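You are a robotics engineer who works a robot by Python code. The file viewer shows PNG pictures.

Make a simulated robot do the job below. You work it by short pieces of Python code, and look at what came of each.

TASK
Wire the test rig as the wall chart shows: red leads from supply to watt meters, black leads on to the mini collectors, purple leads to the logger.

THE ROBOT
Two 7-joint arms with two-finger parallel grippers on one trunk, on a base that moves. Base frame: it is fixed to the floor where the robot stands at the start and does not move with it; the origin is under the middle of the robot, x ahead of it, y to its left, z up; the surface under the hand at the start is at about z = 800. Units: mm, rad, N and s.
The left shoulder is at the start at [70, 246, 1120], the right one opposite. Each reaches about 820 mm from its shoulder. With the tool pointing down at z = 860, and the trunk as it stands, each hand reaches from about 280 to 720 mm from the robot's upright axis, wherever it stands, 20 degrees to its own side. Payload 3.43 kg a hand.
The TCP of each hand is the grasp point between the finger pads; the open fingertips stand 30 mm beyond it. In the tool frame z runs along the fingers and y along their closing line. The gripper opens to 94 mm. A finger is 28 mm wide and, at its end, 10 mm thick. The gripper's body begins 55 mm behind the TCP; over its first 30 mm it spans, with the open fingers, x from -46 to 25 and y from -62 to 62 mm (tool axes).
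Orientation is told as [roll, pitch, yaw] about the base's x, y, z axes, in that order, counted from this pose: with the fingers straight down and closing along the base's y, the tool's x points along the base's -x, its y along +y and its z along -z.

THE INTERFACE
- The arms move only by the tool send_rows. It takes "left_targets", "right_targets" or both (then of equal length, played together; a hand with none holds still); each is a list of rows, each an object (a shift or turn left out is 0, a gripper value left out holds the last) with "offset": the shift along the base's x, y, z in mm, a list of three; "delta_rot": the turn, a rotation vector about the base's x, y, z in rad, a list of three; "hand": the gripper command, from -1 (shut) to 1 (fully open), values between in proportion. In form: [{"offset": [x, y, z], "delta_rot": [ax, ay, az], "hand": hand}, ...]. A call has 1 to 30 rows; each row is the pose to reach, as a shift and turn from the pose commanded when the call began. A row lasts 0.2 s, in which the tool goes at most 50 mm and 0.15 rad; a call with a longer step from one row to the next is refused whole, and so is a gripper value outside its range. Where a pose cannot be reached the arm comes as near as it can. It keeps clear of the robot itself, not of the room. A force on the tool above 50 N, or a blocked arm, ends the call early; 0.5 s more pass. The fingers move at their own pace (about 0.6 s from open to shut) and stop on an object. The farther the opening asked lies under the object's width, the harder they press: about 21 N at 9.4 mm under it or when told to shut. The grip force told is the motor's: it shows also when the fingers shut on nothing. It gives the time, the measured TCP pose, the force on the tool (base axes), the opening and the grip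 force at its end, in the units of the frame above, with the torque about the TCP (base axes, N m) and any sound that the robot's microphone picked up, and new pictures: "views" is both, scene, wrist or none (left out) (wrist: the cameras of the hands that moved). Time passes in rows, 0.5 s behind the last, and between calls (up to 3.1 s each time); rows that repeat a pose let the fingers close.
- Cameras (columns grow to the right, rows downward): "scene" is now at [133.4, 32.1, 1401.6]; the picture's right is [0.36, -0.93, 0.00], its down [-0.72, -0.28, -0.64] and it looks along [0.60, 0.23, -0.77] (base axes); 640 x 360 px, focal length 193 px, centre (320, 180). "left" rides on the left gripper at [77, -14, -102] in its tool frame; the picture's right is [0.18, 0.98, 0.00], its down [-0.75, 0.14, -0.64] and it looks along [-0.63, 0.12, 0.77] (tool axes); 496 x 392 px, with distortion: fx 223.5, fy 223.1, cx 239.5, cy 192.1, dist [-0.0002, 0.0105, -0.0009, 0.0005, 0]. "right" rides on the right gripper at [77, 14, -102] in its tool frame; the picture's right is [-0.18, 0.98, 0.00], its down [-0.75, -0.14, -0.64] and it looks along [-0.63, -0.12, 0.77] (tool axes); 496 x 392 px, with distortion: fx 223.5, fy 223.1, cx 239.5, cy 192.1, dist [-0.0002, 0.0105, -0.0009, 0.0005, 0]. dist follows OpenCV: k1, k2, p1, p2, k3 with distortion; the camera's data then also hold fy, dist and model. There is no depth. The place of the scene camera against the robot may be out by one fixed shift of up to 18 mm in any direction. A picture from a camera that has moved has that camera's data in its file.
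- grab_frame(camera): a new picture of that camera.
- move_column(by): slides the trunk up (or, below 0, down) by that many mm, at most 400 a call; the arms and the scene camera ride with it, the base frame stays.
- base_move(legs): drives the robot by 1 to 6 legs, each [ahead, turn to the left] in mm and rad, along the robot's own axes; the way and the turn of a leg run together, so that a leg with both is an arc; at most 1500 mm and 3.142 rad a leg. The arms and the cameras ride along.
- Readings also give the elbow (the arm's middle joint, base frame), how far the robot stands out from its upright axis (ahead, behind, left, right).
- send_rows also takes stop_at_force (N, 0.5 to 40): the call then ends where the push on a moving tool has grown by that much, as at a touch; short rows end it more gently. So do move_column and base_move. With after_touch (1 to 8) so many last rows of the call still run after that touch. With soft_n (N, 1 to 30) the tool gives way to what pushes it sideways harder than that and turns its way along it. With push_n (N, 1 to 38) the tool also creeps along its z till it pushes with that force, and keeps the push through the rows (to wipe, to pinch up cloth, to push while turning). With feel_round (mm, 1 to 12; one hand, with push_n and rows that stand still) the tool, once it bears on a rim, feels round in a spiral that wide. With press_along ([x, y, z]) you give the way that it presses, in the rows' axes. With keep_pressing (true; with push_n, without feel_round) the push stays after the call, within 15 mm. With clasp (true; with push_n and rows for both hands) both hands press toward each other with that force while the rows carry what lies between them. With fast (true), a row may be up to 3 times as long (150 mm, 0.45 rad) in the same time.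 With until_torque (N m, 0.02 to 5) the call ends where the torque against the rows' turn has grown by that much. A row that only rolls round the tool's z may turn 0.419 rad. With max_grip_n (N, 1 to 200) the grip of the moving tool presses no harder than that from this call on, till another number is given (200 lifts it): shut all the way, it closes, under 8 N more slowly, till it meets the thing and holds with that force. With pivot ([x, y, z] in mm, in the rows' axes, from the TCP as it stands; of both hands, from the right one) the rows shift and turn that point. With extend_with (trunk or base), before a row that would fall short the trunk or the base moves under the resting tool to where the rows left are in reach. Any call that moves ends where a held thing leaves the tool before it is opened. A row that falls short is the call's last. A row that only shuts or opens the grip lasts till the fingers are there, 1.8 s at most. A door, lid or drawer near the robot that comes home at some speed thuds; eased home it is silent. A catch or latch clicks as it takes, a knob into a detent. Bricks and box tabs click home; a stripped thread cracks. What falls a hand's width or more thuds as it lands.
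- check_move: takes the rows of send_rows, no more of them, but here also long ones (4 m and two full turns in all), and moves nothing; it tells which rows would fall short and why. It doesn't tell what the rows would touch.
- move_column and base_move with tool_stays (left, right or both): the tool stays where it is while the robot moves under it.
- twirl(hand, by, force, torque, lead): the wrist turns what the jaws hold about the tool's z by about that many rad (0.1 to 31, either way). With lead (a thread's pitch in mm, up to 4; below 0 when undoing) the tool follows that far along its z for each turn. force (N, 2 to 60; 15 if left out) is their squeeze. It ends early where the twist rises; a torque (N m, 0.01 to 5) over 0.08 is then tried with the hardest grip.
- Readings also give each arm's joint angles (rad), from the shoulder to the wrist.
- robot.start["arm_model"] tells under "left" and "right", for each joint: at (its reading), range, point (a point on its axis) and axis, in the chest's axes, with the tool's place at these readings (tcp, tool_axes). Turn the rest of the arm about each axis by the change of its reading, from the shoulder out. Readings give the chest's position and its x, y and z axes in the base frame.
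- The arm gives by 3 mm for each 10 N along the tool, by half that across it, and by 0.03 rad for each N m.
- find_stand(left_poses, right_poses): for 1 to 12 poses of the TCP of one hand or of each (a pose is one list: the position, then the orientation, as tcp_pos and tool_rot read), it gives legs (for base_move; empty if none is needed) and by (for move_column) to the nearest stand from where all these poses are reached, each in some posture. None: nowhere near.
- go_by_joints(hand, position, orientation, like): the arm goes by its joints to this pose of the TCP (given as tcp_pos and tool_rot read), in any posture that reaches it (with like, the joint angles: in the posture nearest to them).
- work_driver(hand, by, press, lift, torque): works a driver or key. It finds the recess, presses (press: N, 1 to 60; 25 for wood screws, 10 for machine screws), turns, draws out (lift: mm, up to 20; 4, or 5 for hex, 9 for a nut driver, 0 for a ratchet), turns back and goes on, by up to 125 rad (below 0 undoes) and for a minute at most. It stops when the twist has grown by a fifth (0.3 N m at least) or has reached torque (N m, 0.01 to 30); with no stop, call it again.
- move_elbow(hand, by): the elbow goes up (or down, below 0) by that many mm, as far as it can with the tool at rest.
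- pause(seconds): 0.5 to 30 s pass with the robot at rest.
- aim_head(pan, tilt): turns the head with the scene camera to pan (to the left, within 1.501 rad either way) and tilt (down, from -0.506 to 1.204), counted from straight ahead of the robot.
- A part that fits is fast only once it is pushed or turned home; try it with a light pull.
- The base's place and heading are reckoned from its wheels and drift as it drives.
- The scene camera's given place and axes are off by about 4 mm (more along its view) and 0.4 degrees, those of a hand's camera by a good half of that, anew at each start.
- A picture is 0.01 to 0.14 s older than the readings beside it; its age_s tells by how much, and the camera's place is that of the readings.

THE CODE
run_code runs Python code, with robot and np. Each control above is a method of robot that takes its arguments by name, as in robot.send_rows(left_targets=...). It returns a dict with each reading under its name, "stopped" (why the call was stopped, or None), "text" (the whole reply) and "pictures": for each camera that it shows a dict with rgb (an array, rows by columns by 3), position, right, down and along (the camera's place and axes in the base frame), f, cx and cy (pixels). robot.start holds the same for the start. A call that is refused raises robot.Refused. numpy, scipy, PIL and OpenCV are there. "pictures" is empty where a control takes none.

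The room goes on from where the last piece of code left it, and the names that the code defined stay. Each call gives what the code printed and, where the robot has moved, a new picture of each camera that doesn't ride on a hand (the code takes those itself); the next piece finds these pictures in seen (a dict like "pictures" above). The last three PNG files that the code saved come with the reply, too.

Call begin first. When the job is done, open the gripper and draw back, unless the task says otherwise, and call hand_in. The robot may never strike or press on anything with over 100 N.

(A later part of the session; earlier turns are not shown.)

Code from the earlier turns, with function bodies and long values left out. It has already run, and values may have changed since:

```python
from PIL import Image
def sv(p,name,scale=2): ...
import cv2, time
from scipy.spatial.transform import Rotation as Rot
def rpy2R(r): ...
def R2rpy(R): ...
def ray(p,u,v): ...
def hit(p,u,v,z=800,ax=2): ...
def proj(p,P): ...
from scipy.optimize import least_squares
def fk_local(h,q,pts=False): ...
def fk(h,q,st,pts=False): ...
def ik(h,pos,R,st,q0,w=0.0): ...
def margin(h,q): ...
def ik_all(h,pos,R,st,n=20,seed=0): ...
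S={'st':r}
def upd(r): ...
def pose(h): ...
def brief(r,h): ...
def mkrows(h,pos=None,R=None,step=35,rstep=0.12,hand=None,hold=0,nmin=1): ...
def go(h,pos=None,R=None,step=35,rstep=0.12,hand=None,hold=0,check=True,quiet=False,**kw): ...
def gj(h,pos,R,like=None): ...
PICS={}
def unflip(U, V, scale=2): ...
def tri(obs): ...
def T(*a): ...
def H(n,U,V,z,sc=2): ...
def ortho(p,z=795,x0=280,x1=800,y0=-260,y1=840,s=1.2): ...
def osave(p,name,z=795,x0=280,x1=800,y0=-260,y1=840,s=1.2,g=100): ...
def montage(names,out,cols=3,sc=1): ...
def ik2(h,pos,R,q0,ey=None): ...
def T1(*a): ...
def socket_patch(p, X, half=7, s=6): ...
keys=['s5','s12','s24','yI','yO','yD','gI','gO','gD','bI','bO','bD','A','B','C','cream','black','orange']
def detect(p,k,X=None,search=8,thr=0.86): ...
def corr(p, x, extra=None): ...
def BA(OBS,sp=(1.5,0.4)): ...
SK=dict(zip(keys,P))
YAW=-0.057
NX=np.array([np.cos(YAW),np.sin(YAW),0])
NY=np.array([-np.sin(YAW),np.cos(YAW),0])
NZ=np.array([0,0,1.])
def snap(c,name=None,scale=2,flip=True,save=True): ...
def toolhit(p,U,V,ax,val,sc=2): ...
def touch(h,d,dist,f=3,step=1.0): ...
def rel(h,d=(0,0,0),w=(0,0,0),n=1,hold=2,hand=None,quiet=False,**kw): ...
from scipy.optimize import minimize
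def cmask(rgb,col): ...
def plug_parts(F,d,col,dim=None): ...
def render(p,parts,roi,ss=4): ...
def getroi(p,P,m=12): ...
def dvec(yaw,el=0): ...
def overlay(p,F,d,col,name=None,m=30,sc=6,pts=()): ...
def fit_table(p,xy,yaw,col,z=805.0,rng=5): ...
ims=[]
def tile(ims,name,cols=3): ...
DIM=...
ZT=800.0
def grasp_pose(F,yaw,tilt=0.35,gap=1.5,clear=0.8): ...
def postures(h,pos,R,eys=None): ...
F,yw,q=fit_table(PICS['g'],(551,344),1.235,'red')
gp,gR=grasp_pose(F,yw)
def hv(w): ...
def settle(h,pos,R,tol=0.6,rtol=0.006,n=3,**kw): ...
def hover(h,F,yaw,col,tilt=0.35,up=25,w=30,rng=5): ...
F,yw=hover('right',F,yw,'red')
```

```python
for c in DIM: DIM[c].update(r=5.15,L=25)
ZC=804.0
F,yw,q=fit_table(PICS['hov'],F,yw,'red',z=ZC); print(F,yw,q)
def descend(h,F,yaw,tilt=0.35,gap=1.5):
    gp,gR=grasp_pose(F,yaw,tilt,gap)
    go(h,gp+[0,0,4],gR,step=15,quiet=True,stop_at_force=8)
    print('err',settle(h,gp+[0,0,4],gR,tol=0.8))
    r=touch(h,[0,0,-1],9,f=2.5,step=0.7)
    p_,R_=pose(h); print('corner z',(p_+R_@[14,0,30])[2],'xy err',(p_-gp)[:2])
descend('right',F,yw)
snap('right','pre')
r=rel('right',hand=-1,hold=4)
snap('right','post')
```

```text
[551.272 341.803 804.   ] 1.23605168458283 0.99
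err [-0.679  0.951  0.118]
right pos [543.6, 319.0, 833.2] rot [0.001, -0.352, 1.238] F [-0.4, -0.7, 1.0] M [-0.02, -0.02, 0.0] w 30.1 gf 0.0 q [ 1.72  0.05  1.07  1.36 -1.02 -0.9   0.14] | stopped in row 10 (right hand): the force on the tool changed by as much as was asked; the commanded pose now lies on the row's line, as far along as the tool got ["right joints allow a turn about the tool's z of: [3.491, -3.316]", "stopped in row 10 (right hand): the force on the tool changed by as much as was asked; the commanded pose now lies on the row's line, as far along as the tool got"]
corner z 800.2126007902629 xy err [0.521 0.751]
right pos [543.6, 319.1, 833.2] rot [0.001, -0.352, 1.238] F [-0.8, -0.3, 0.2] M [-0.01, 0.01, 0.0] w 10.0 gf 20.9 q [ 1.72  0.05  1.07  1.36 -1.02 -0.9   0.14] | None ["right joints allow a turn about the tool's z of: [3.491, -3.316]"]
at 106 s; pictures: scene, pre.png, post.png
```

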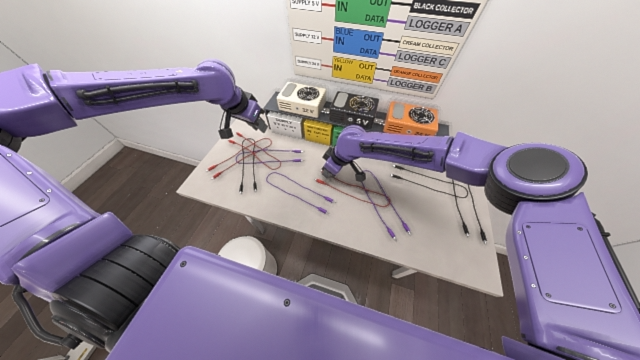

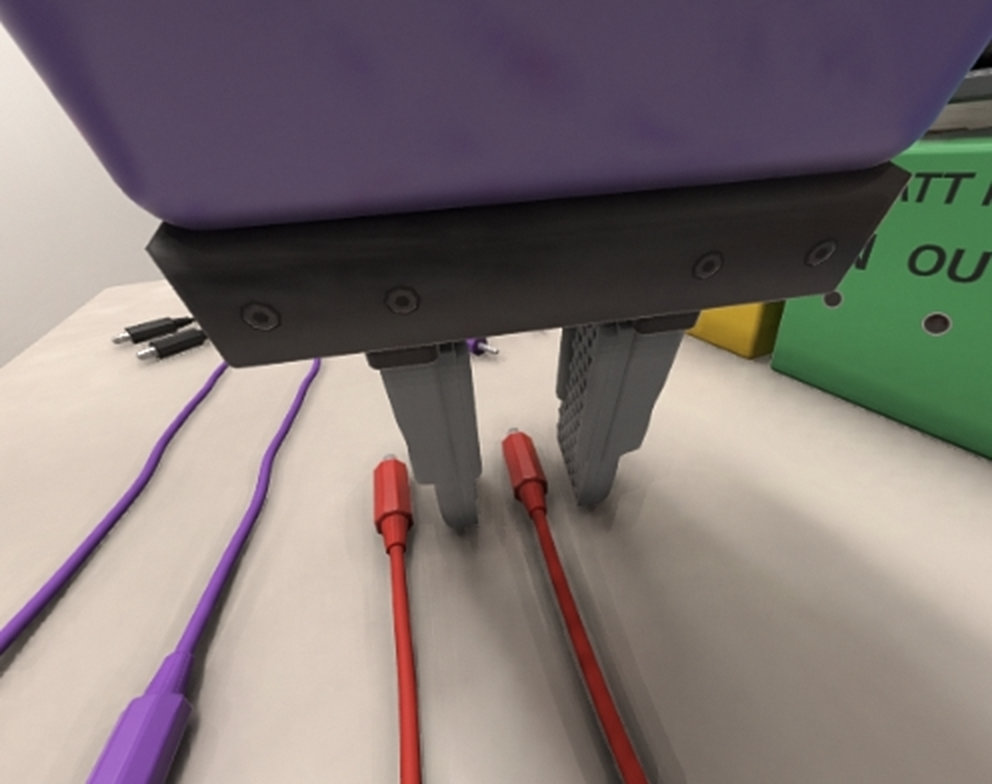

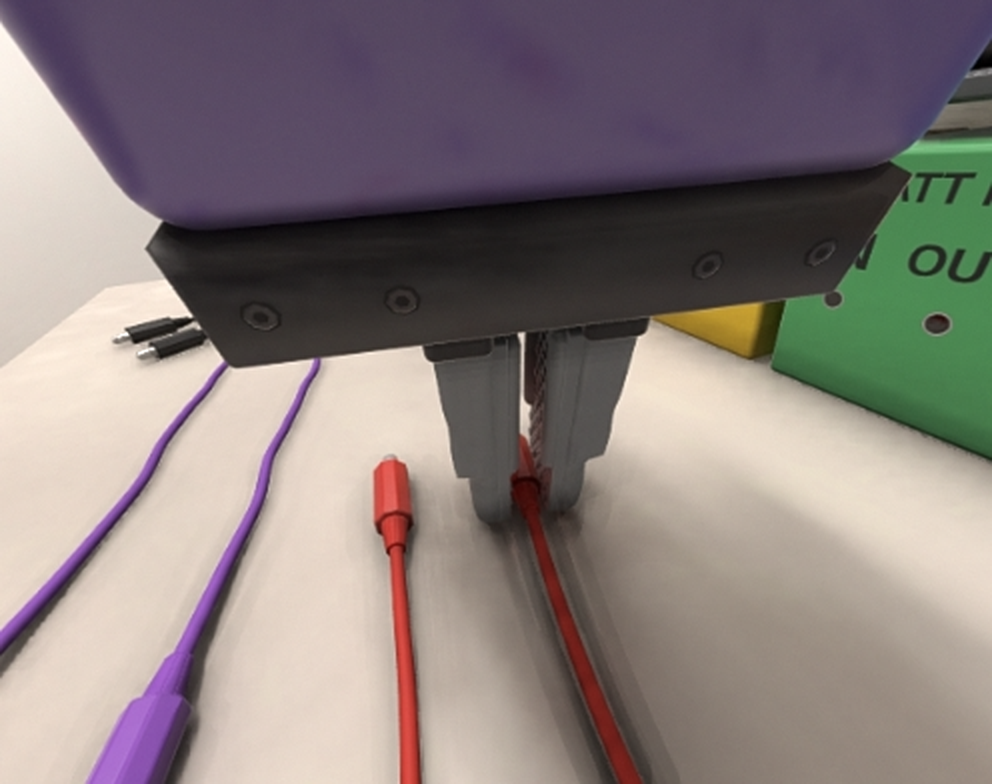

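```python
from scipy.spatial import cKDTree
def boxpts(x0,x1,y0,y1,z0,z1,s=12):
    g=[np.linspace(a,b,int(np.ceil((b-a)/s))+1) for a,b in((x0,x1),(y0,y1),(z0,z1))]
    return np.stack(np.meshgrid(*g),-1).reshape(-1,3)
def handpts(h,pos,R,w):
    cy=-14 if h=='left' else 14; L=[]
    for sg in(1,-1):
        a=boxpts(-14,14,w/2,w/2+10,10,30); b=boxpts(-14,14,w/2,w/2+16,-55,10); a[:,1]*=sg; b[:,1]*=sg; L+=[a,b]
    hw=max(52,w/2+15)
    L+=[boxpts(-46,25,-hw,hw,-85,-55),boxpts(-46,35,-52,52,-135,-85),boxpts(-42,42,-42,42,-250,-135,20),boxpts(68,108,cy-22,cy+22,-135,-92)]
    return np.vstack(L)@R.T+pos
def envclear(P):
    s=(P-SK['gO'])@NX; t=(P-SK['gO'])@NY; z=P[:,2]
    def box(s0,z1,t0,t1): return np.linalg.norm(np.stack([np.maximum(s0-s,0),np.maximum(z-z1,0),np.maximum(np.maximum(t0-t,t-t1),0)]),axis=0)
    return dict(table=round((z-800).min(),1),rig=round(box(0,915,-345,345).min(),1),coll=round(box(17,968,-280,280).min(),1),wall=round((150-s).min()))
def clearance(h,pos,R,w=None,path=True):
    o='left' if h=='right' else 'right'; w=S['st'][h+'_grip_width'] if w is None else w
    tr=cKDTree(handpts(o,*pose(o),S['st'][o+'_grip_width'])); p0,R1=pose(h); rv=Rot.from_matrix(R@R1.T).as_rotvec(); out={}
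    for a in (np.linspace(0.1,1,10) if path else [1]):
        P=handpts(h,p0+a*(np.array(pos)-p0),Rot.from_rotvec(a*rv).as_matrix()@R1,w); e=envclear(P); e['other']=round(tr.query(P)[0].min())
        for k in e: out[k]=min(out.get(k,1e9),float(e[k]))
    return out
def sgo(h,pos,R=None,hand=None,lim=8,**kw):
    R=pose(h)[1] if R is None else R
    w=None if hand is None else max(S['st'][h+'_grip_width'],47*(hand+1)) 
    c=clearance(h,pos,R,w)
    if min(c['rig'],c['coll'],c['wall'])<lim or c['other']<20 or c['table']<min(lim,0.5): raise RuntimeError('clearance %s'%c)
    return go(h,pos,R,hand=hand,**kw)
HELD={}
def register(h,F,yw,col,pic='pre'):
    p=PICS[pic]; F2,y2,q=fit_table(p,F,yw,col,z=ZC,rng=2); pos,R=pose(h)
    Ft=R.T@(F2-pos); dt=R.T@dvec(y2); print('plug in tool',Ft,dt,q)
    Ft[1]=0; dt[1]=0; dt/=np.linalg.norm(dt); HELD[h]=dict(F=Ft,d=dt,col=col)
def ins_pose(h,k,standoff,dy=0,dz=0,roll=0):
    Hd=HELD[h]; dt=Hd['d']; yt=np.array([0,1.,0]); yt=yt-dt*(yt@dt); yt/=np.linalg.norm(yt)
    A=np.stack([dt,yt,np.cross(dt,yt)],1); B=np.stack([NX,NY,NZ],1); R=Rot.from_rotvec(NX*roll).as_matrix()@B@A.T
    tip=SK[k]-NX*standoff+NY*dy+NZ*dz
    return tip-R@(Hd['F']+dt*DIM[Hd['col']]['pin']),R
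register('right',F,yw,'red')
p0,R1=pose('right'); go('right',p0+[0,0,45],step=15,quiet=True)
ip,iR=ins_pose('right','bI',50); print(ip,R2rpy(iR))
sgo('right',ip,iR,step=20,rstep=0.1)
ip,iR=ins_pose('right','bI',8); sgo('right',ip,iR,step=10); print(settle('right',ip,iR))
snap('right','r')
print(clearance('left',[615,305,875],rpy2R([0,-0.65,-1.1]),10))
```

```text
plug in tool [-13.263   1.492  35.98 ] [-0.939  0.001  0.345] 0.91
[589.766 206.214 867.596] [ 0.    -0.352 -0.057]
right pos [590.8, 205.4, 868.1] rot [0.002, -0.35, -0.058] F [0.6, 0.5, -0.4] M [0.01, -0.05, -0.01] w 10.0 gf 21.0 q [ 2.13 -0.07  0.64  1.5  -0.94 -0.79  1.48] | None ["right joints allow a turn about the tool's z of: [1.571, -4.712]"]
right pos [631.7, 203.7, 867.4] rot [0.002, -0.35, -0.058] F [0.4, -0.2, 1.5] M [0.01, -0.03, 0.02] w 10.0 gf 20.6 q [ 2.01 -0.07  0.67  1.3  -0.88 -0.88  1.36] | None ["right joints allow a turn about the tool's z of: [1.92, -4.538]"]
[ 0.002 -0.122 -0.196]
{'table': 42.6, 'rig': 32.6, 'coll': 35.2, 'wall': 168.0, 'other': 19.0}
at 112 s; pictures: scene, r.png
```

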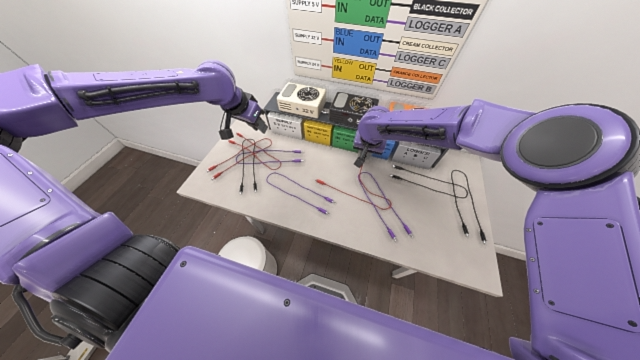

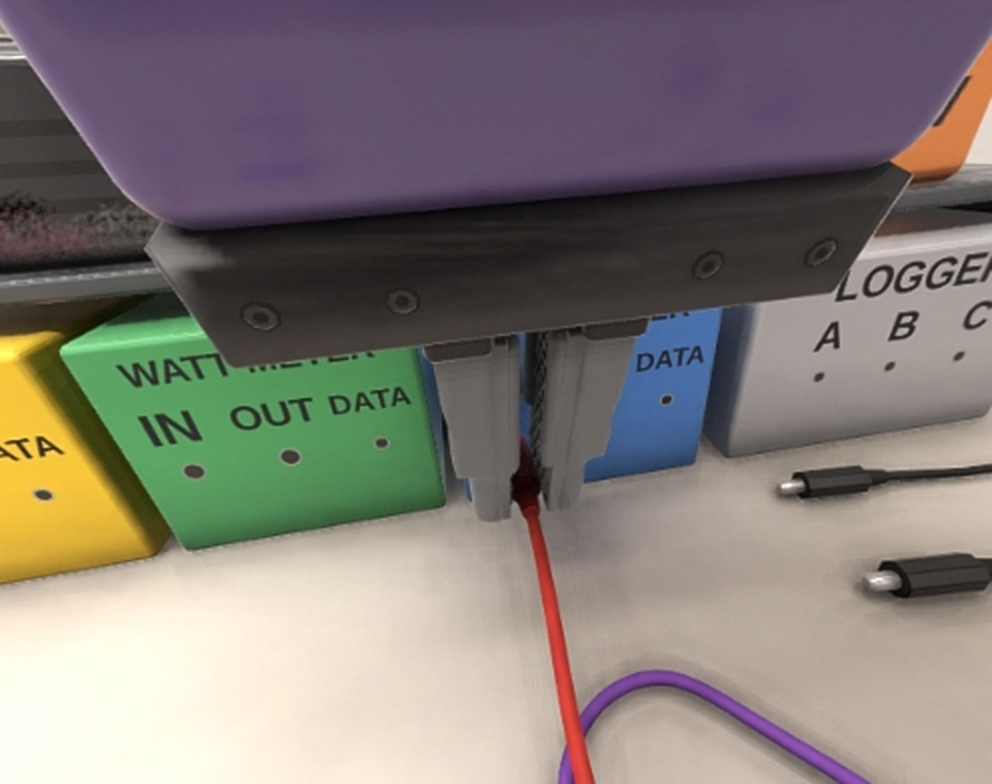

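```python
def pnp(p,ks=None,verbose=True,search=5,prior=(3.,1.)):
    ob=[]
    for k in (ks or keys):
        uv=proj(p,SK[k])[0]
        if (SK[k]-p['position'])@p['along']<20 or not(8<uv[0]<488 and 8<uv[1]<384): continue
        d=detect(p,k,search=search,thr=0.9)
        if d: ob.append((k,d[0]))
    if len(ob)<1: print('no sockets'); return p
    X=np.array([SK[k] for k,_ in ob]); U=np.array([u for _,u in ob])
    s=least_squares(lambda x:np.concatenate([((proj(corr(p,x),X)-U)/0.1).ravel(),x/np.repeat(prior,3)]),np.zeros(6),loss='soft_l1')
    q=corr(p,s.x)
    if verbose: print('pnp',p['hand'],[k for k,_ in ob],s.x.round(2),'max px',np.abs(proj(q,X)-U).max().round(2))
    return q
def cam2world(p,q,X): # point fixed to camera p (as believed) -> where it is under corrected camera q
    Cp=np.array([p['right'],p['down'],p['along']]); Cq=np.array([q['right'],q['down'],q['along']])
    return q['position']+Cq.T@(Cp@(X-p['position']))
def rigc(X,k): return np.array([NX,NY,NZ])@(X-SK[k])
sgo('left',[600,330,900],rpy2R([0,-0.65,-1.1]),hand=-0.95,quiet=True)
sgo('left',[610,315,870],rpy2R([0,-0.7,-1.2]),hold=2)
pl=snap('left','l'); pr=snap('right','r',save=False)
ql=pnp(pl); qr=pnp(pr)
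pos,R=pose('right'); Fw=pos+R@HELD['right']['F']; dw=R@HELD['right']['d']; Fq=cam2world(pr,qr,Fw)
print('tip by own cam',rigc(Fq+dw*9.5,'bI'))
ims=[overlay(ql,Fq,dw,'red',m=25,sc=8,pts=[SK['bI']]),overlay(qr,Fq,dw,'red',m=15,sc=8,pts=[SK['bI']])]
p=PICS['pre']; ims.append(overlay(p,p['tcp']+p['R']@HELD['right']['F'],p['R']@HELD['right']['d'],'red',m=15,sc=8))
tile(ims,'m')
```

```text
left pos [610.8, 315.7, 870.8] rot [0.001, -0.706, -1.197] F [-0.1, 0.1, -0.3] M [0.02, -0.01, 0.02] w 2.1 gf 0.0 q [ 1.76  0.74  1.03  1.63 -0.88 -0.6  -0.47] | None ["left joints allow a turn about the tool's z of: [2.793, -4.887]"]
pnp left ['yD', 'gI'] [-0.73 -1.24 -2.25 -3.65 -1.   -0.07] max px 0.03
pnp right ['gI', 'gO', 'gD', 'bD', 'A', 'B', 'C'] [ 1.2   0.4  -1.24 -0.53 -0.97  0.58] max px 0.14
tip by own cam [-8.194 -0.774 -1.684]
at 116 s; pictures: scene, l.png
```

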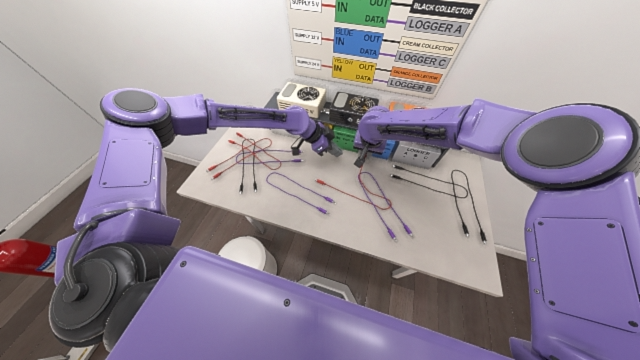

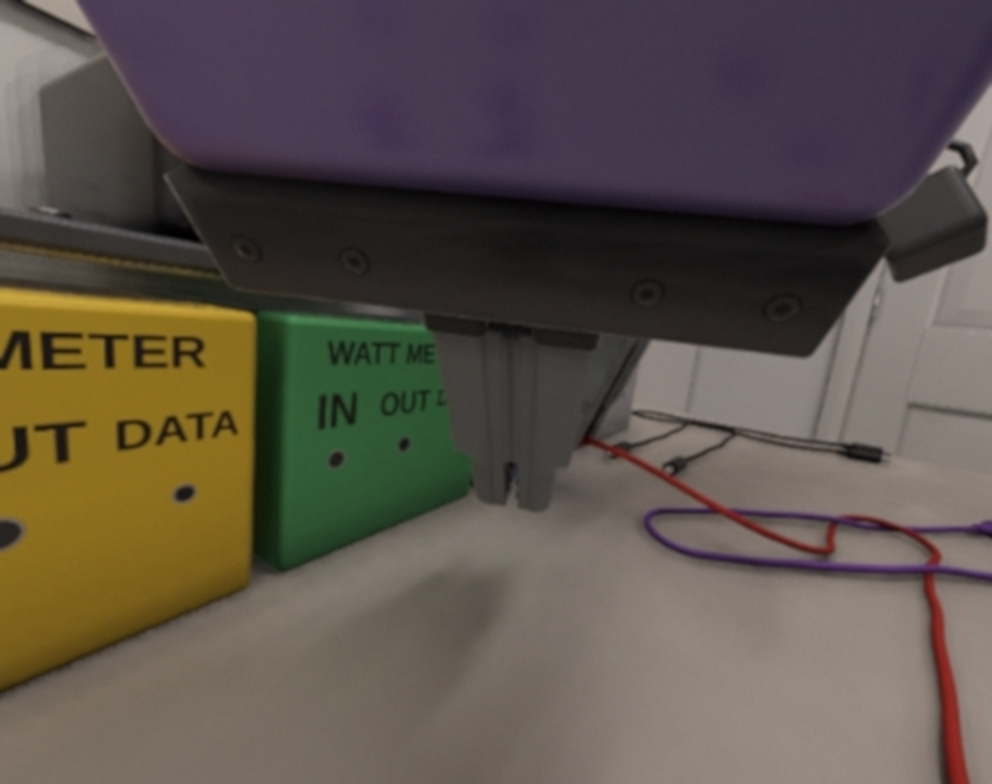

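```python
print(clearance('left',[605,315,870],rpy2R([0,-0.7,-1.2]),70))
sgo('left',[605,315,870],rpy2R([0,-0.7,-1.2]),hand=hv(70),hold=3)
pl=snap('left','l'); ql=pnp(pl)
ims[0]=overlay(ql,Fq,dw,'red',m=25,sc=8,pts=[SK['bI']])
tile(ims,'m2')
```

```text
{'table': 38.0, 'rig': 16.7, 'coll': 33.7, 'wall': 167.0, 'other': 39.0}
left pos [604.9, 315.3, 872.5] rot [0.004, -0.698, -1.207] F [0.3, 0.5, -0.2] M [-0.04, -0.03, -0.02] w 69.9 gf 0.1 q [ 1.77  0.74  1.02  1.66 -0.89 -0.59 -0.46] | None ["left joints allow a turn about the tool's z of: [2.793, -4.887]"]
pnp left ['yD', 'gI'] [-0.55 -1.69 -0.66 -3.52 -0.06 -0.39] max px 0.02
at 117 s; pictures: scene, l.png
```

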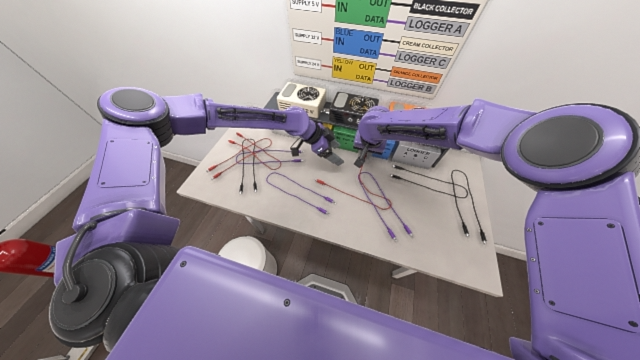

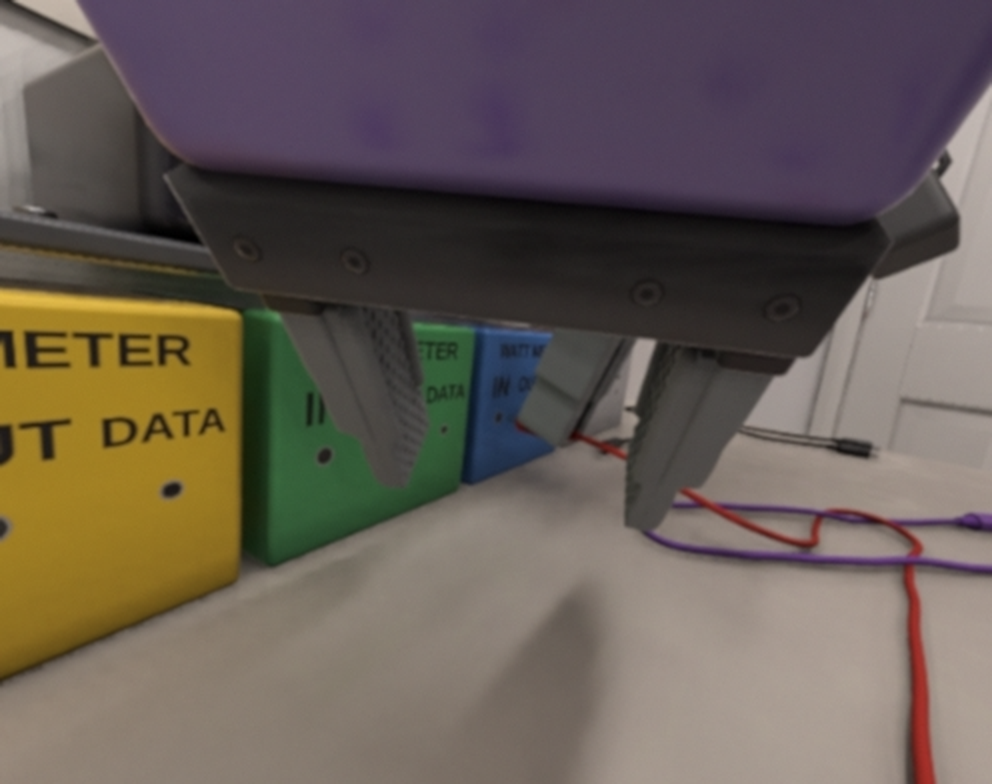

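View /workdir/runs/start0/m2.png

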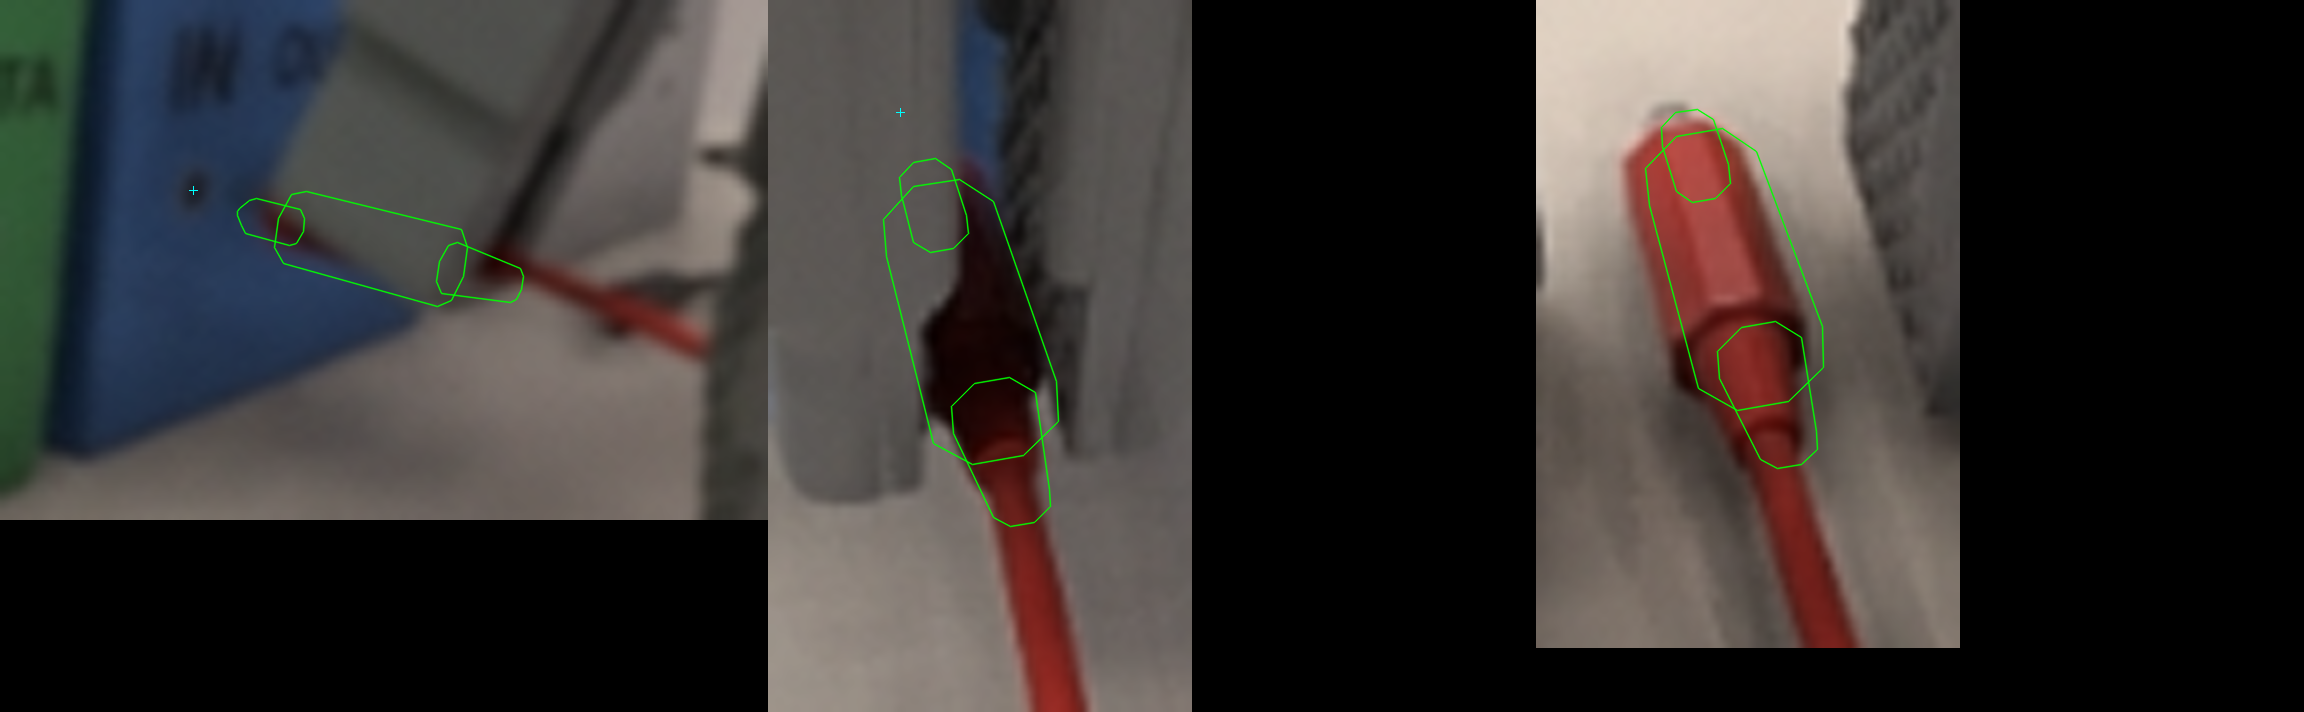

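```python
RB=np.array([NX,NY,NZ])
def force(h,t=0.8):
    r=upd(robot.pause(seconds=t)); return np.array(r[h+'_mean force'])
def tipc(h,k):
    pos,R=pose(h); Hd=HELD[h]; return rigc(pos+R@(Hd['F']+Hd['d']*DIM[Hd['col']]['pin']),k)
def extra(r): return [l for l in r['text'].split('\n') if not any(l.startswith(k) for k in ['clock','left_','right_','trunk','robot x','stands','chest','head pan','left joints','right joints'])]
def stepr(h,k,d,F0,hold=4):
    r=rel(h,RB.T@np.array(d,float),hold=hold,quiet=True); f=RB@(np.array(r[h+'_mean force'])-F0)
    print(np.round(d,2),'tip',tipc(h,k).round(1),'f',f.round(1),'M',r[h+'_moment'],'w',r[h+'_grip_width'],extra(r)); return f
F0=force('right',1.5); print(F0)
f=stepr('right','bI',[4,0,0],F0)
for i in range(14):
    f=stepr('right','bI',[1,0,0],F0)
    if np.linalg.norm(f)>3.5: break
pl=snap('left','l',save=False); pr=snap('right','r',save=False)
def crop(p,X,m=35,sc=8,gain=1.0):
    u,v=proj(p,X)[0]; im=cv2.getRectSubPix(p['rgb'],(2*m,2*m),(float(round(u)),float(round(v))))
    im=cv2.resize(im,None,fx=sc,fy=sc,interpolation=cv2.INTER_CUBIC)[::-1,::-1]
    return np.clip(im*float(gain),0,255).astype('u1')
tile([crop(pl,SK['bI']-NX*10,gain=1.7),crop(pr,SK['bI']-NX*15,gain=1.5)],'m',2)
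```

```text
[ 0.02  0.06 -0.09]
[4 0 0] tip [-2.4 -0.2  0. ] f [-0.2  0.1 -0. ] M [-0.01, 0.03, 0.0] w 10.0 []
[1 0 0] tip [-1.3  0.9  0.7] f [ 0.   0.4 -0.1] M [0.04, 0.02, 0.02] w 10.0 []
[1 0 0] tip [-0.9  1.5  1.2] f [ 0.1 -0.2 -0.2] M [0.02, 0.02, -0.04] w 10.0 []
[1 0 0] tip [-1.7 -0.2  0.3] f [-0.1 -0.5 -0.1] M [-0.03, 0.01, 0.0] w 10.0 []
[1 0 0] tip [-0.8  0.3  1.2] f [-0.8 -0.8  0.2] M [0.0, 0.04, -0.05] w 10.0 []
[1 0 0] tip [-0.3  0.2  1.2] f [-1.9 -1.2  0.4] M [-0.01, 0.04, -0.03] w 10.0 []
[1 0 0] tip [ 0.5 -0.3 -0.3] f [-2.4 -1.6 -0.2] M [-0.03, 0.09, -0.05] w 10.0 []
[1 0 0] tip [ 1.1 -0.2  0.2] f [-3.7 -0.8 -0.3] M [0.01, 0.14, 0.0] w 10.0 []
at 127 s; pictures: scene, m.png
```

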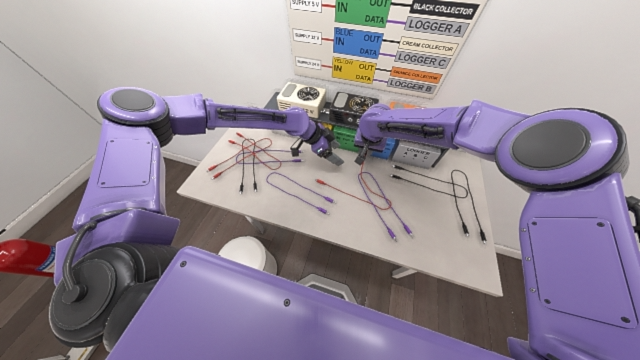

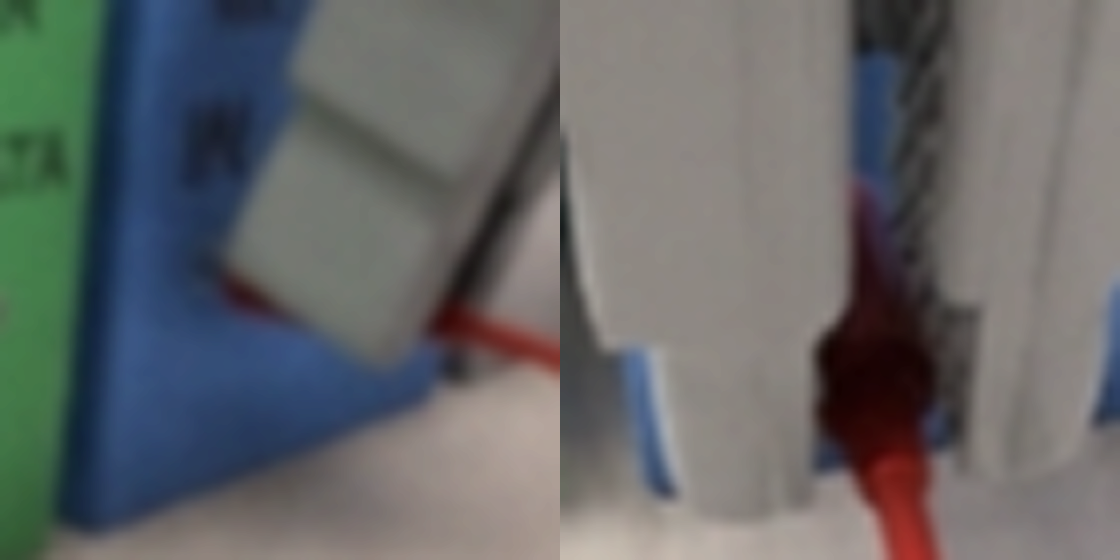

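```python
for i in range(12):
    f=stepr('right','bI',[1,np.clip(0.4*f[1],-0.6,0.6),np.clip(0.4*f[2],-0.6,0.6)],F0)
    if -f[0]>10: break
pl=snap('left','l',save=False); pr=snap('right','r',save=False)
tile([crop(pl,SK['bI']-NX*10,gain=1.7),crop(pr,SK['bI']-NX*15,gain=1.5)],'m',2)
```

```text
[ 1.   -0.32 -0.13] tip [ 3.1 -0.5  0. ] f [-4.4 -0.6 -0.7] M [0.03, 0.16, 0.01] w 10.0 []
[ 1.   -0.23 -0.27] tip [ 3.3 -0.4 -0. ] f [-5.4 -0.7  1. ] M [-0.01, 0.12, -0.06] w 10.0 []
[ 1.   -0.28  0.42] tip [ 3.4 -0.4  0. ] f [-5.4 -0.9 -0.3] M [-0.04, 0.17, -0.06] w 10.0 []
[ 1.   -0.37 -0.13] tip [ 4.  -0.2  0. ] f [-7.1 -0.3 -0.1] M [0.04, 0.19, -0.04] w 10.0 []
[ 1.   -0.1  -0.02] tip [ 5.  -1.7  0.3] f [-8.8 -0.4  0. ] M [-0.01, 0.23, -0.02] w 10.0 []
[ 1.   -0.15  0.01] tip [ 5.2 -1.7  0.3] f [-9.2 -0.5  0.1] M [-0.01, 0.23, -0.04] w 10.0 []
[ 1.   -0.21  0.05] tip [ 5.4 -0.9 -0.5] f [-11.   -0.3   0.1] M [0.03, 0.28, -0.03] w 9.9 []
at 135 s; pictures: scene, m.png
```

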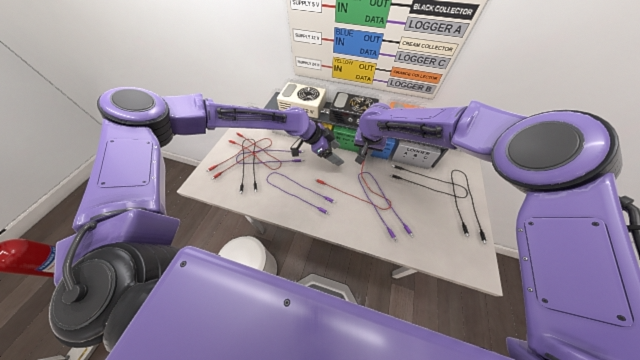

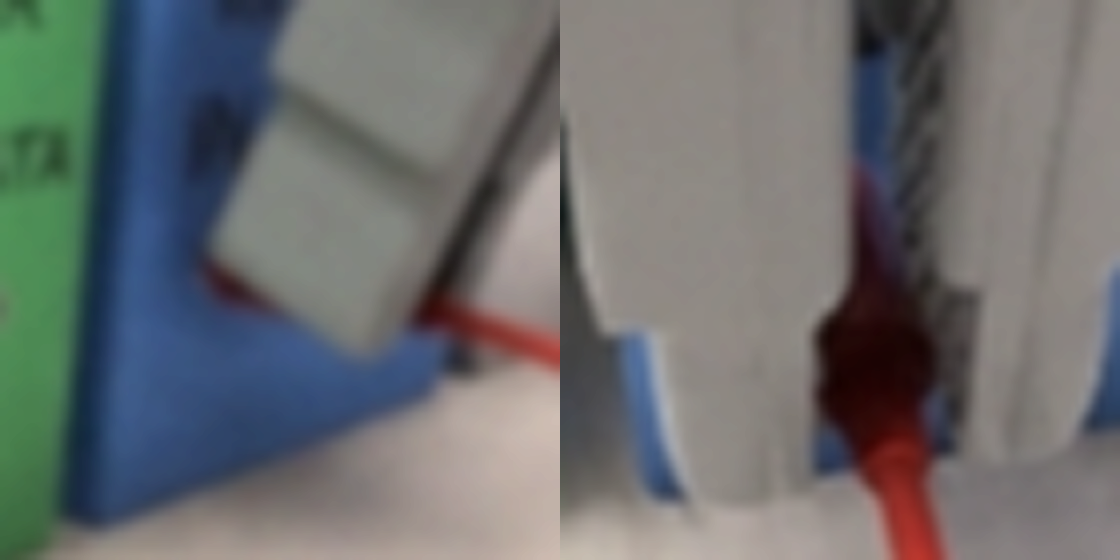

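```python
for i in range(10):
    f=stepr('right','bI',[1,np.clip(0.4*f[1],-0.6,0.6),np.clip(0.4*f[2],-0.6,0.6)],F0)
    if -f[0]>18: break
pl=snap('left','l',save=False); pr=snap('right','r',save=False)
tile([crop(pl,SK['bI']-NX*10,gain=1.7),crop(pr,SK['bI']-NX*15,gain=1.5)],'m',2)
qr=pnp(pr); pos,R=pose('right'); print(rigc(cam2world(pr,qr,pos+R@(HELD['right']['F']+9.5*HELD['right']['d'])),'bI'), rigc(cam2world(pr,qr,pos+R@[-14,0,30]),'bI'),R2rpy(R))
```

```text
[ 1.   -0.1   0.05] tip [ 7.4 -1.3  0.5] f [-8.1  0.6  0.1] M [0.04, 0.19, 0.02] w 9.9 []
[1.   0.24 0.04] tip [ 8.  -0.1  1.1] f [-7.6  0.9  0.1] M [0.05, 0.2, 0.04] w 9.9 ['heard: snap']
[1.   0.37 0.04] tip [ 9.1 -0.6  1. ] f [-9.8 -0.5  0.2] M [0.0, 0.24, 0.0] w 9.9 []
[ 1.   -0.2   0.06] tip [ 9.1 -0.7  1. ] f [-11.8  -1.    0.1] M [0.0, 0.34, -0.05] w 9.9 []
[ 1.   -0.41  0.04] tip [ 9.1 -0.5  0.9] f [-13.9  -1.3   0. ] M [-0.01, 0.37, -0.04] w 9.9 []
[ 1.   -0.51  0.01] tip [ 9.1 -0.6  1. ] f [-14.9  -0.4  -0.3] M [0.02, 0.37, -0.04] w 9.9 []
[ 1.   -0.17 -0.1 ] tip [ 9.2 -0.6  1. ] f [-16.9  -0.7  -0.4] M [0.02, 0.41, -0.06] w 9.9 []
[ 1.   -0.29 -0.14] tip [ 9.2 -0.6  0.9] f [-19.4  -0.3  -0.4] M [0.03, 0.48, -0.02] w 9.9 []
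pnp right ['gI', 'gO', 'gD', 'bD', 'A', 'B'] [ 0.81  0.22 -1.21 -0.87 -0.65  0.5 ] max px 0.16
[ 9.071 -1.352 -0.12 ] [-1.716 -1.382  5.898] [-0.003 -0.339 -0.052]
at 144 s; pictures: scene, m.png
```

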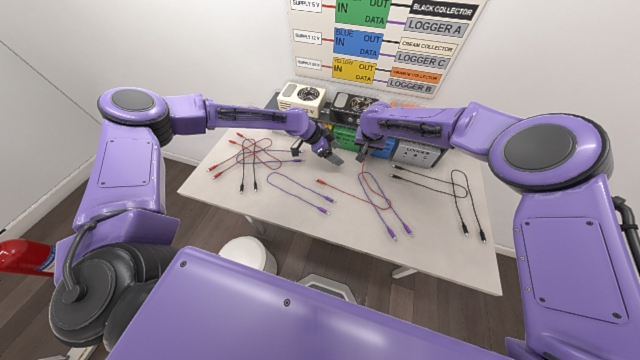

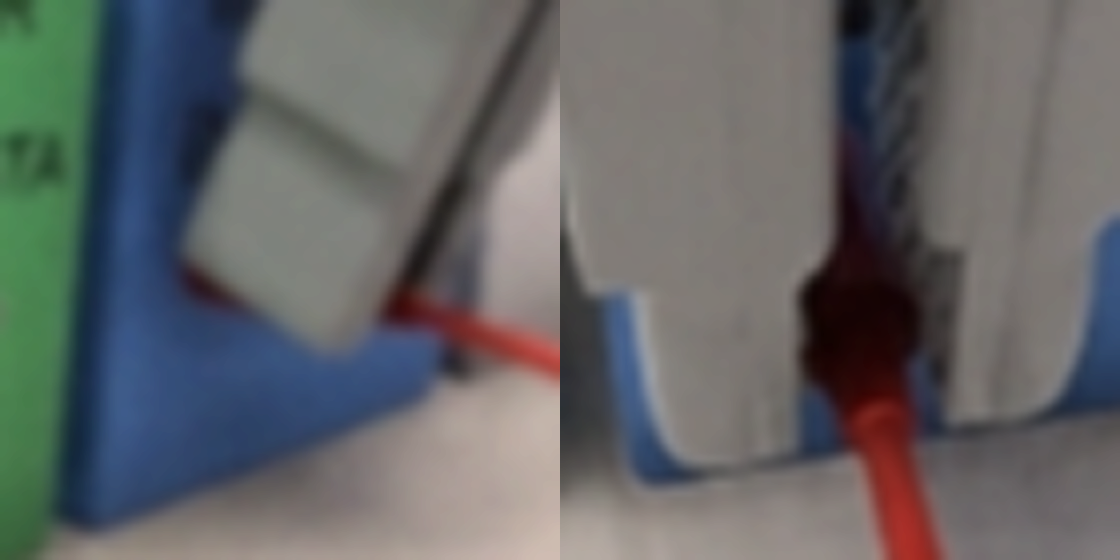

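```python
f=stepr('right','bI',[-6,0,0],F0)
for i in range(8):
    f=stepr('right','bI',[-1,np.clip(0.4*f[1],-0.6,0.6),np.clip(0.4*f[2],-0.6,0.6)],F0)
    if f[0]>2.0: break
f=stepr('right','bI',[2,0,0],F0)
r=rel('right',hand=hv(22),hold=4)
r=rel('right',-NX*10+NZ*25,n=4)
r=rel('right',-NX*25+NZ*10,n=3)
pl=snap('left','l',save=False); pr=snap('right','r')
tile([crop(pl,SK['bI']-NX*10,gain=1.7),crop(pr,SK['bI']-NX*15,gain=1.2)],'m',2)
```

```text
[-6  0  0] tip [ 9.3 -0.6  0.9] f [-8.1  2.   1.1] M [0.06, 0.1, 0.06] w 9.9 []
[-1.    0.6   0.45] tip [ 9.2 -0.6  0.8] f [-5.7  1.2 -0.2] M [0.06, 0.13, 0.05] w 9.9 []
[-1.    0.48 -0.06] tip [ 9.2 -0.8  0.8] f [-1.8  1.1 -0.5] M [0.05, 0.01, 0.04] w 9.9 []
[-1.    0.45 -0.21] tip [ 9.2 -0.7  0.8] f [-1.2  2.1 -0.2] M [0.07, 0.02, 0.05] w 9.9 []
[-1.    0.6  -0.09] tip [ 9.2 -0.7  0.9] f [ 1.8 -0.1 -1.5] M [0.02, 0.02, -0.03] w 9.9 []
[-1.   -0.03 -0.6 ] tip [ 9.3 -1.5 -1.3] f [ 4.1 -0.9 -0.1] M [-0.03, -0.1, -0.06] w 9.9 []
[2 0 0] tip [ 9.3 -1.4 -1.2] f [ 2.3 -0.2  0.6] M [0.01, -0.11, 0.04] w 9.9 []
right pos [648.8, 201.6, 865.9] rot [-0.004, -0.36, -0.055] F [1.3, -0.5, -0.3] M [-0.01, 0.03, 0.01] w 22.0 gf 0.1 q [ 1.98 -0.08  0.66  1.21 -0.86 -0.9   1.31] | None ["right joints allow a turn about the tool's z of: [1.92, -4.538]"]
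right pos [638.2, 202.8, 892.4] rot [-0.004, -0.36, -0.055] F [0.1, -0.7, -0.7] M [0.01, -0.02, 0.01] w 22.0 gf 0.0 q [ 2.05 -0.05  0.7   1.29 -0.86 -0.93  1.35] | None ["right joints allow a turn about the tool's z of: [1.92, -4.538]"]
right pos [613.1, 202.3, 903.2] rot [-0.004, -0.36, -0.055] F [0.2, 0.8, -1.2] M [0.0, 0.0, -0.03] w 22.0 gf 0.1 q [ 2.14 -0.04  0.68  1.43 -0.87 -0.89  1.4 ] | None ["right joints allow a turn about the tool's z of: [1.92, -4.538]"]
at 155 s; pictures: scene, r.png, m.png
```

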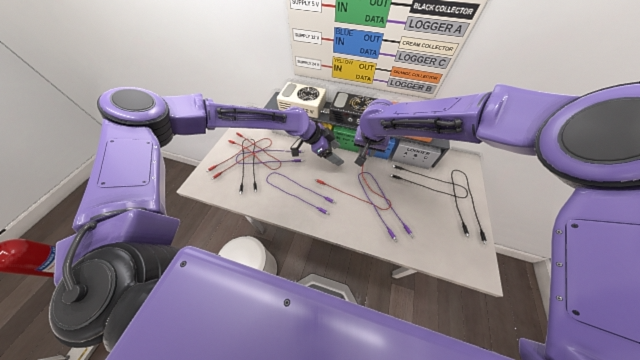

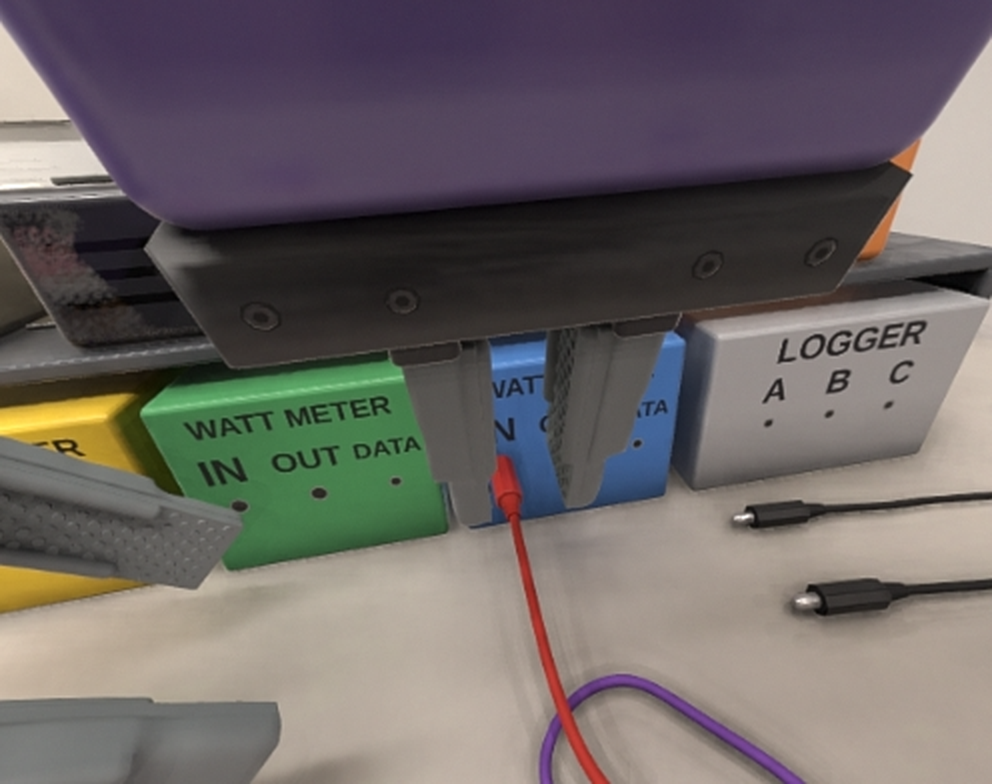

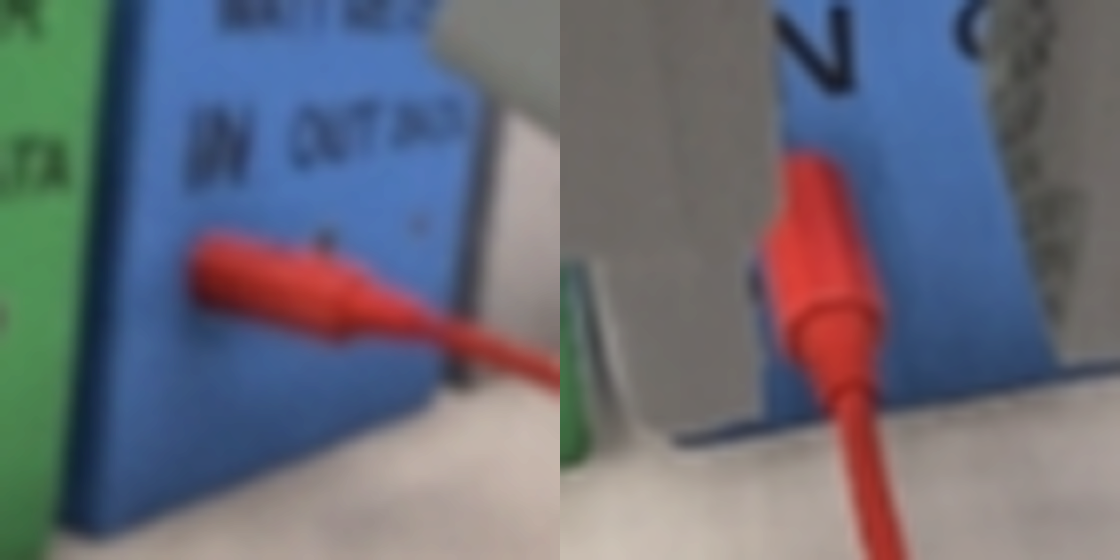

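```python
go('right',[570,190,960],quiet=True)
go('right',[480,-130,1020],rpy2R([0,-0.35,0.3]),quiet=True)
go('left',[590,400,900],rpy2R([0,-0.45,-1.3]),quiet=True)
F,yw,q=fit_table(PICS['l2'],(625,441),-1.35,'purple',z=ZC,rng=8); print(F,yw,q)
F,yw=hover('left',F,yw,'purple')
```

```text
[621.453 452.438 804.   ] -1.4190683316110508 1.03
left pos [617.6, 476.4, 858.0] rot [-0.003, -0.345, -1.416] F [-0.5, 0.3, -0.1] M [0.02, 0.02, 0.02] w 29.8 gf 0.0 q [ 1.81  0.86  0.98  1.43 -0.7  -1.18 -0.71] | None ["left joints allow a turn about the tool's z of: [2.443, -4.712]"]
fit [623.744 456.101 805.5  ] -1.379 1.06
at 162 s; pictures: scene, hov.png, fit.png
```

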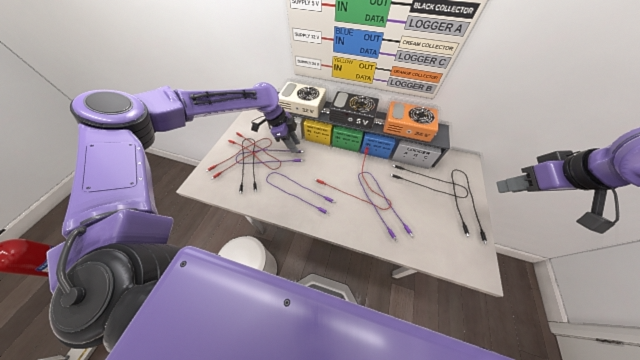

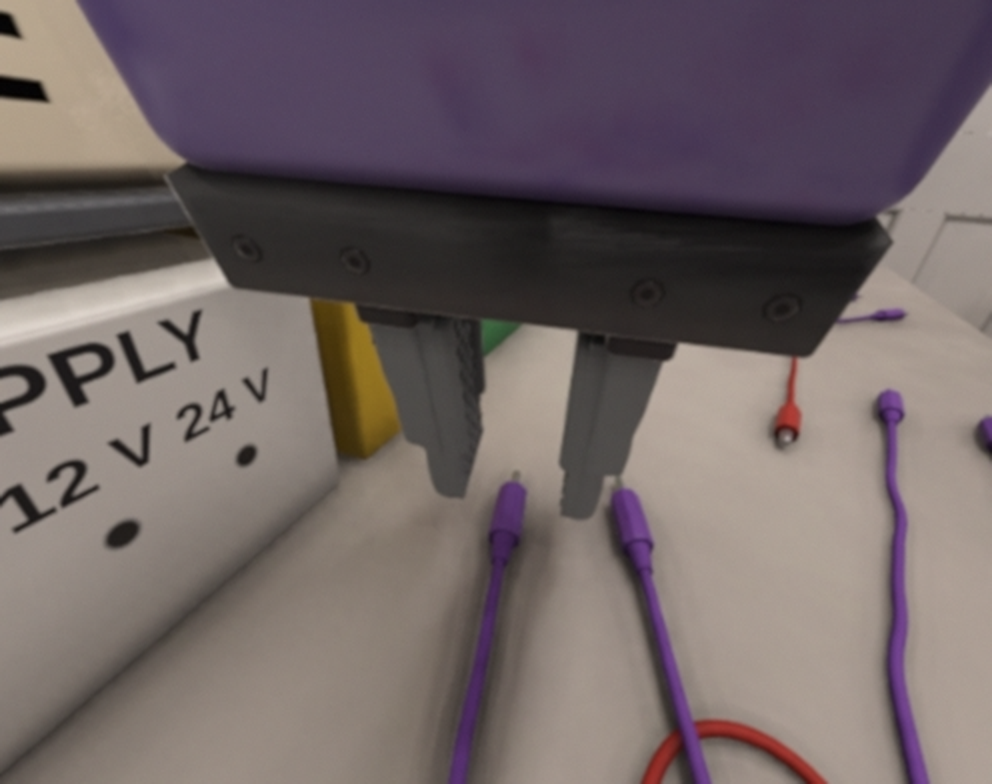

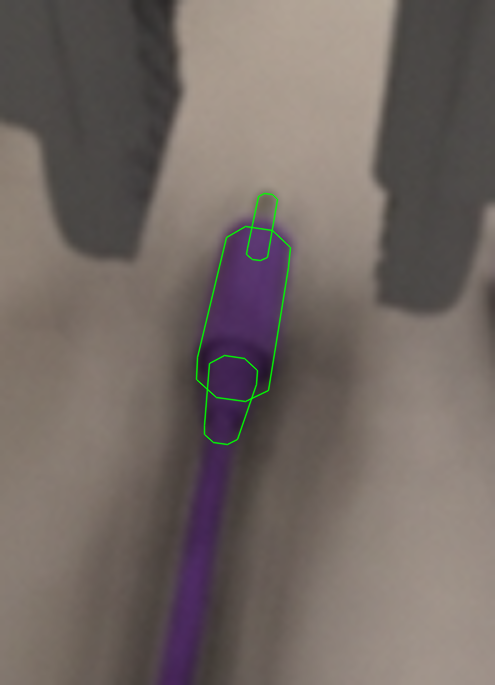

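```python
def hover(h,F,yaw,col,tilt=0.35,up=25,w=30,rng=5,show=True):
    gp,gR=grasp_pose(F,yaw,tilt)
    sgo(h,gp+[0,0,up],gR,hand=hv(w),hold=2)
    p=snap(h,'hov',save=show); F2,y2,q=fit_table(p,F,yaw,col,z=ZC,rng=rng); print('fit',F2,round(y2,3),q)
    if show: overlay(p,F2,dvec(y2),col,'fit',m=40,sc=5)
    return F2,y2
def close(h):
    r=rel(h,hand=-1,hold=4,quiet=True); print('grip',r[h+'_grip_width'],r[h+'_finger_force'],r[h+'_wrist_force']); return r
def top(name='o',**kw):
    p=snap('scene',save=False); osave(p,name,z=800,**kw); return p
print(clearance('left',*grasp_pose(F,yw,gap=-5),30))
descend('left',F,yw,gap=-5); close('left')
p0,R1=pose('left'); go('left',p0+[0,0,25],step=10,quiet=True)
go('left',[560,280,885],rpy2R([0,-0.35,-1.6]),step=12,stop_at_force=4)
r=upd(robot.aim_head(pan=0.3,tilt=1.0))
top()
```

```text
{'table': 0.8, 'rig': 12.8, 'coll': 29.8, 'wall': 163.0, 'other': 548.0}
err [ 0.37  -0.601  0.618]
left pos [620.0, 473.3, 832.9] rot [0.004, -0.342, -1.384] F [0.6, 0.6, 0.9] M [0.01, 0.01, -0.02] w 29.8 gf 0.1 q [ 1.77  0.83  0.96  1.41 -0.73 -1.09 -0.71] | stopped in row 11 (left hand): the force on the tool changed by as much as was asked; the commanded pose now lies on the row's line, as far along as the tool got ["left joints allow a turn about the tool's z of: [2.443, -4.712]", "stopped in row 11 (left hand): the force on the tool changed by as much as was asked; the commanded pose now lies on the row's line, as far along as the tool got"]
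corner z 799.942444846519 xy err [-0.23  -0.901]
grip 10.2 21.3 [-0.7, 0.1, 0.3]
left pos [558.6, 280.8, 884.5] rot [-0.003, -0.35, -1.598] F [-0.5, 1.0, -0.8] M [0.03, 0.0, -0.02] w 10.2 gf 21.0 q [ 1.9   0.52  1.    1.61 -0.74 -1.04 -0.45] | None ["left joints allow a turn about the tool's z of: [2.793, -4.538]"]
at 180 s; pictures: scene, o.png
```

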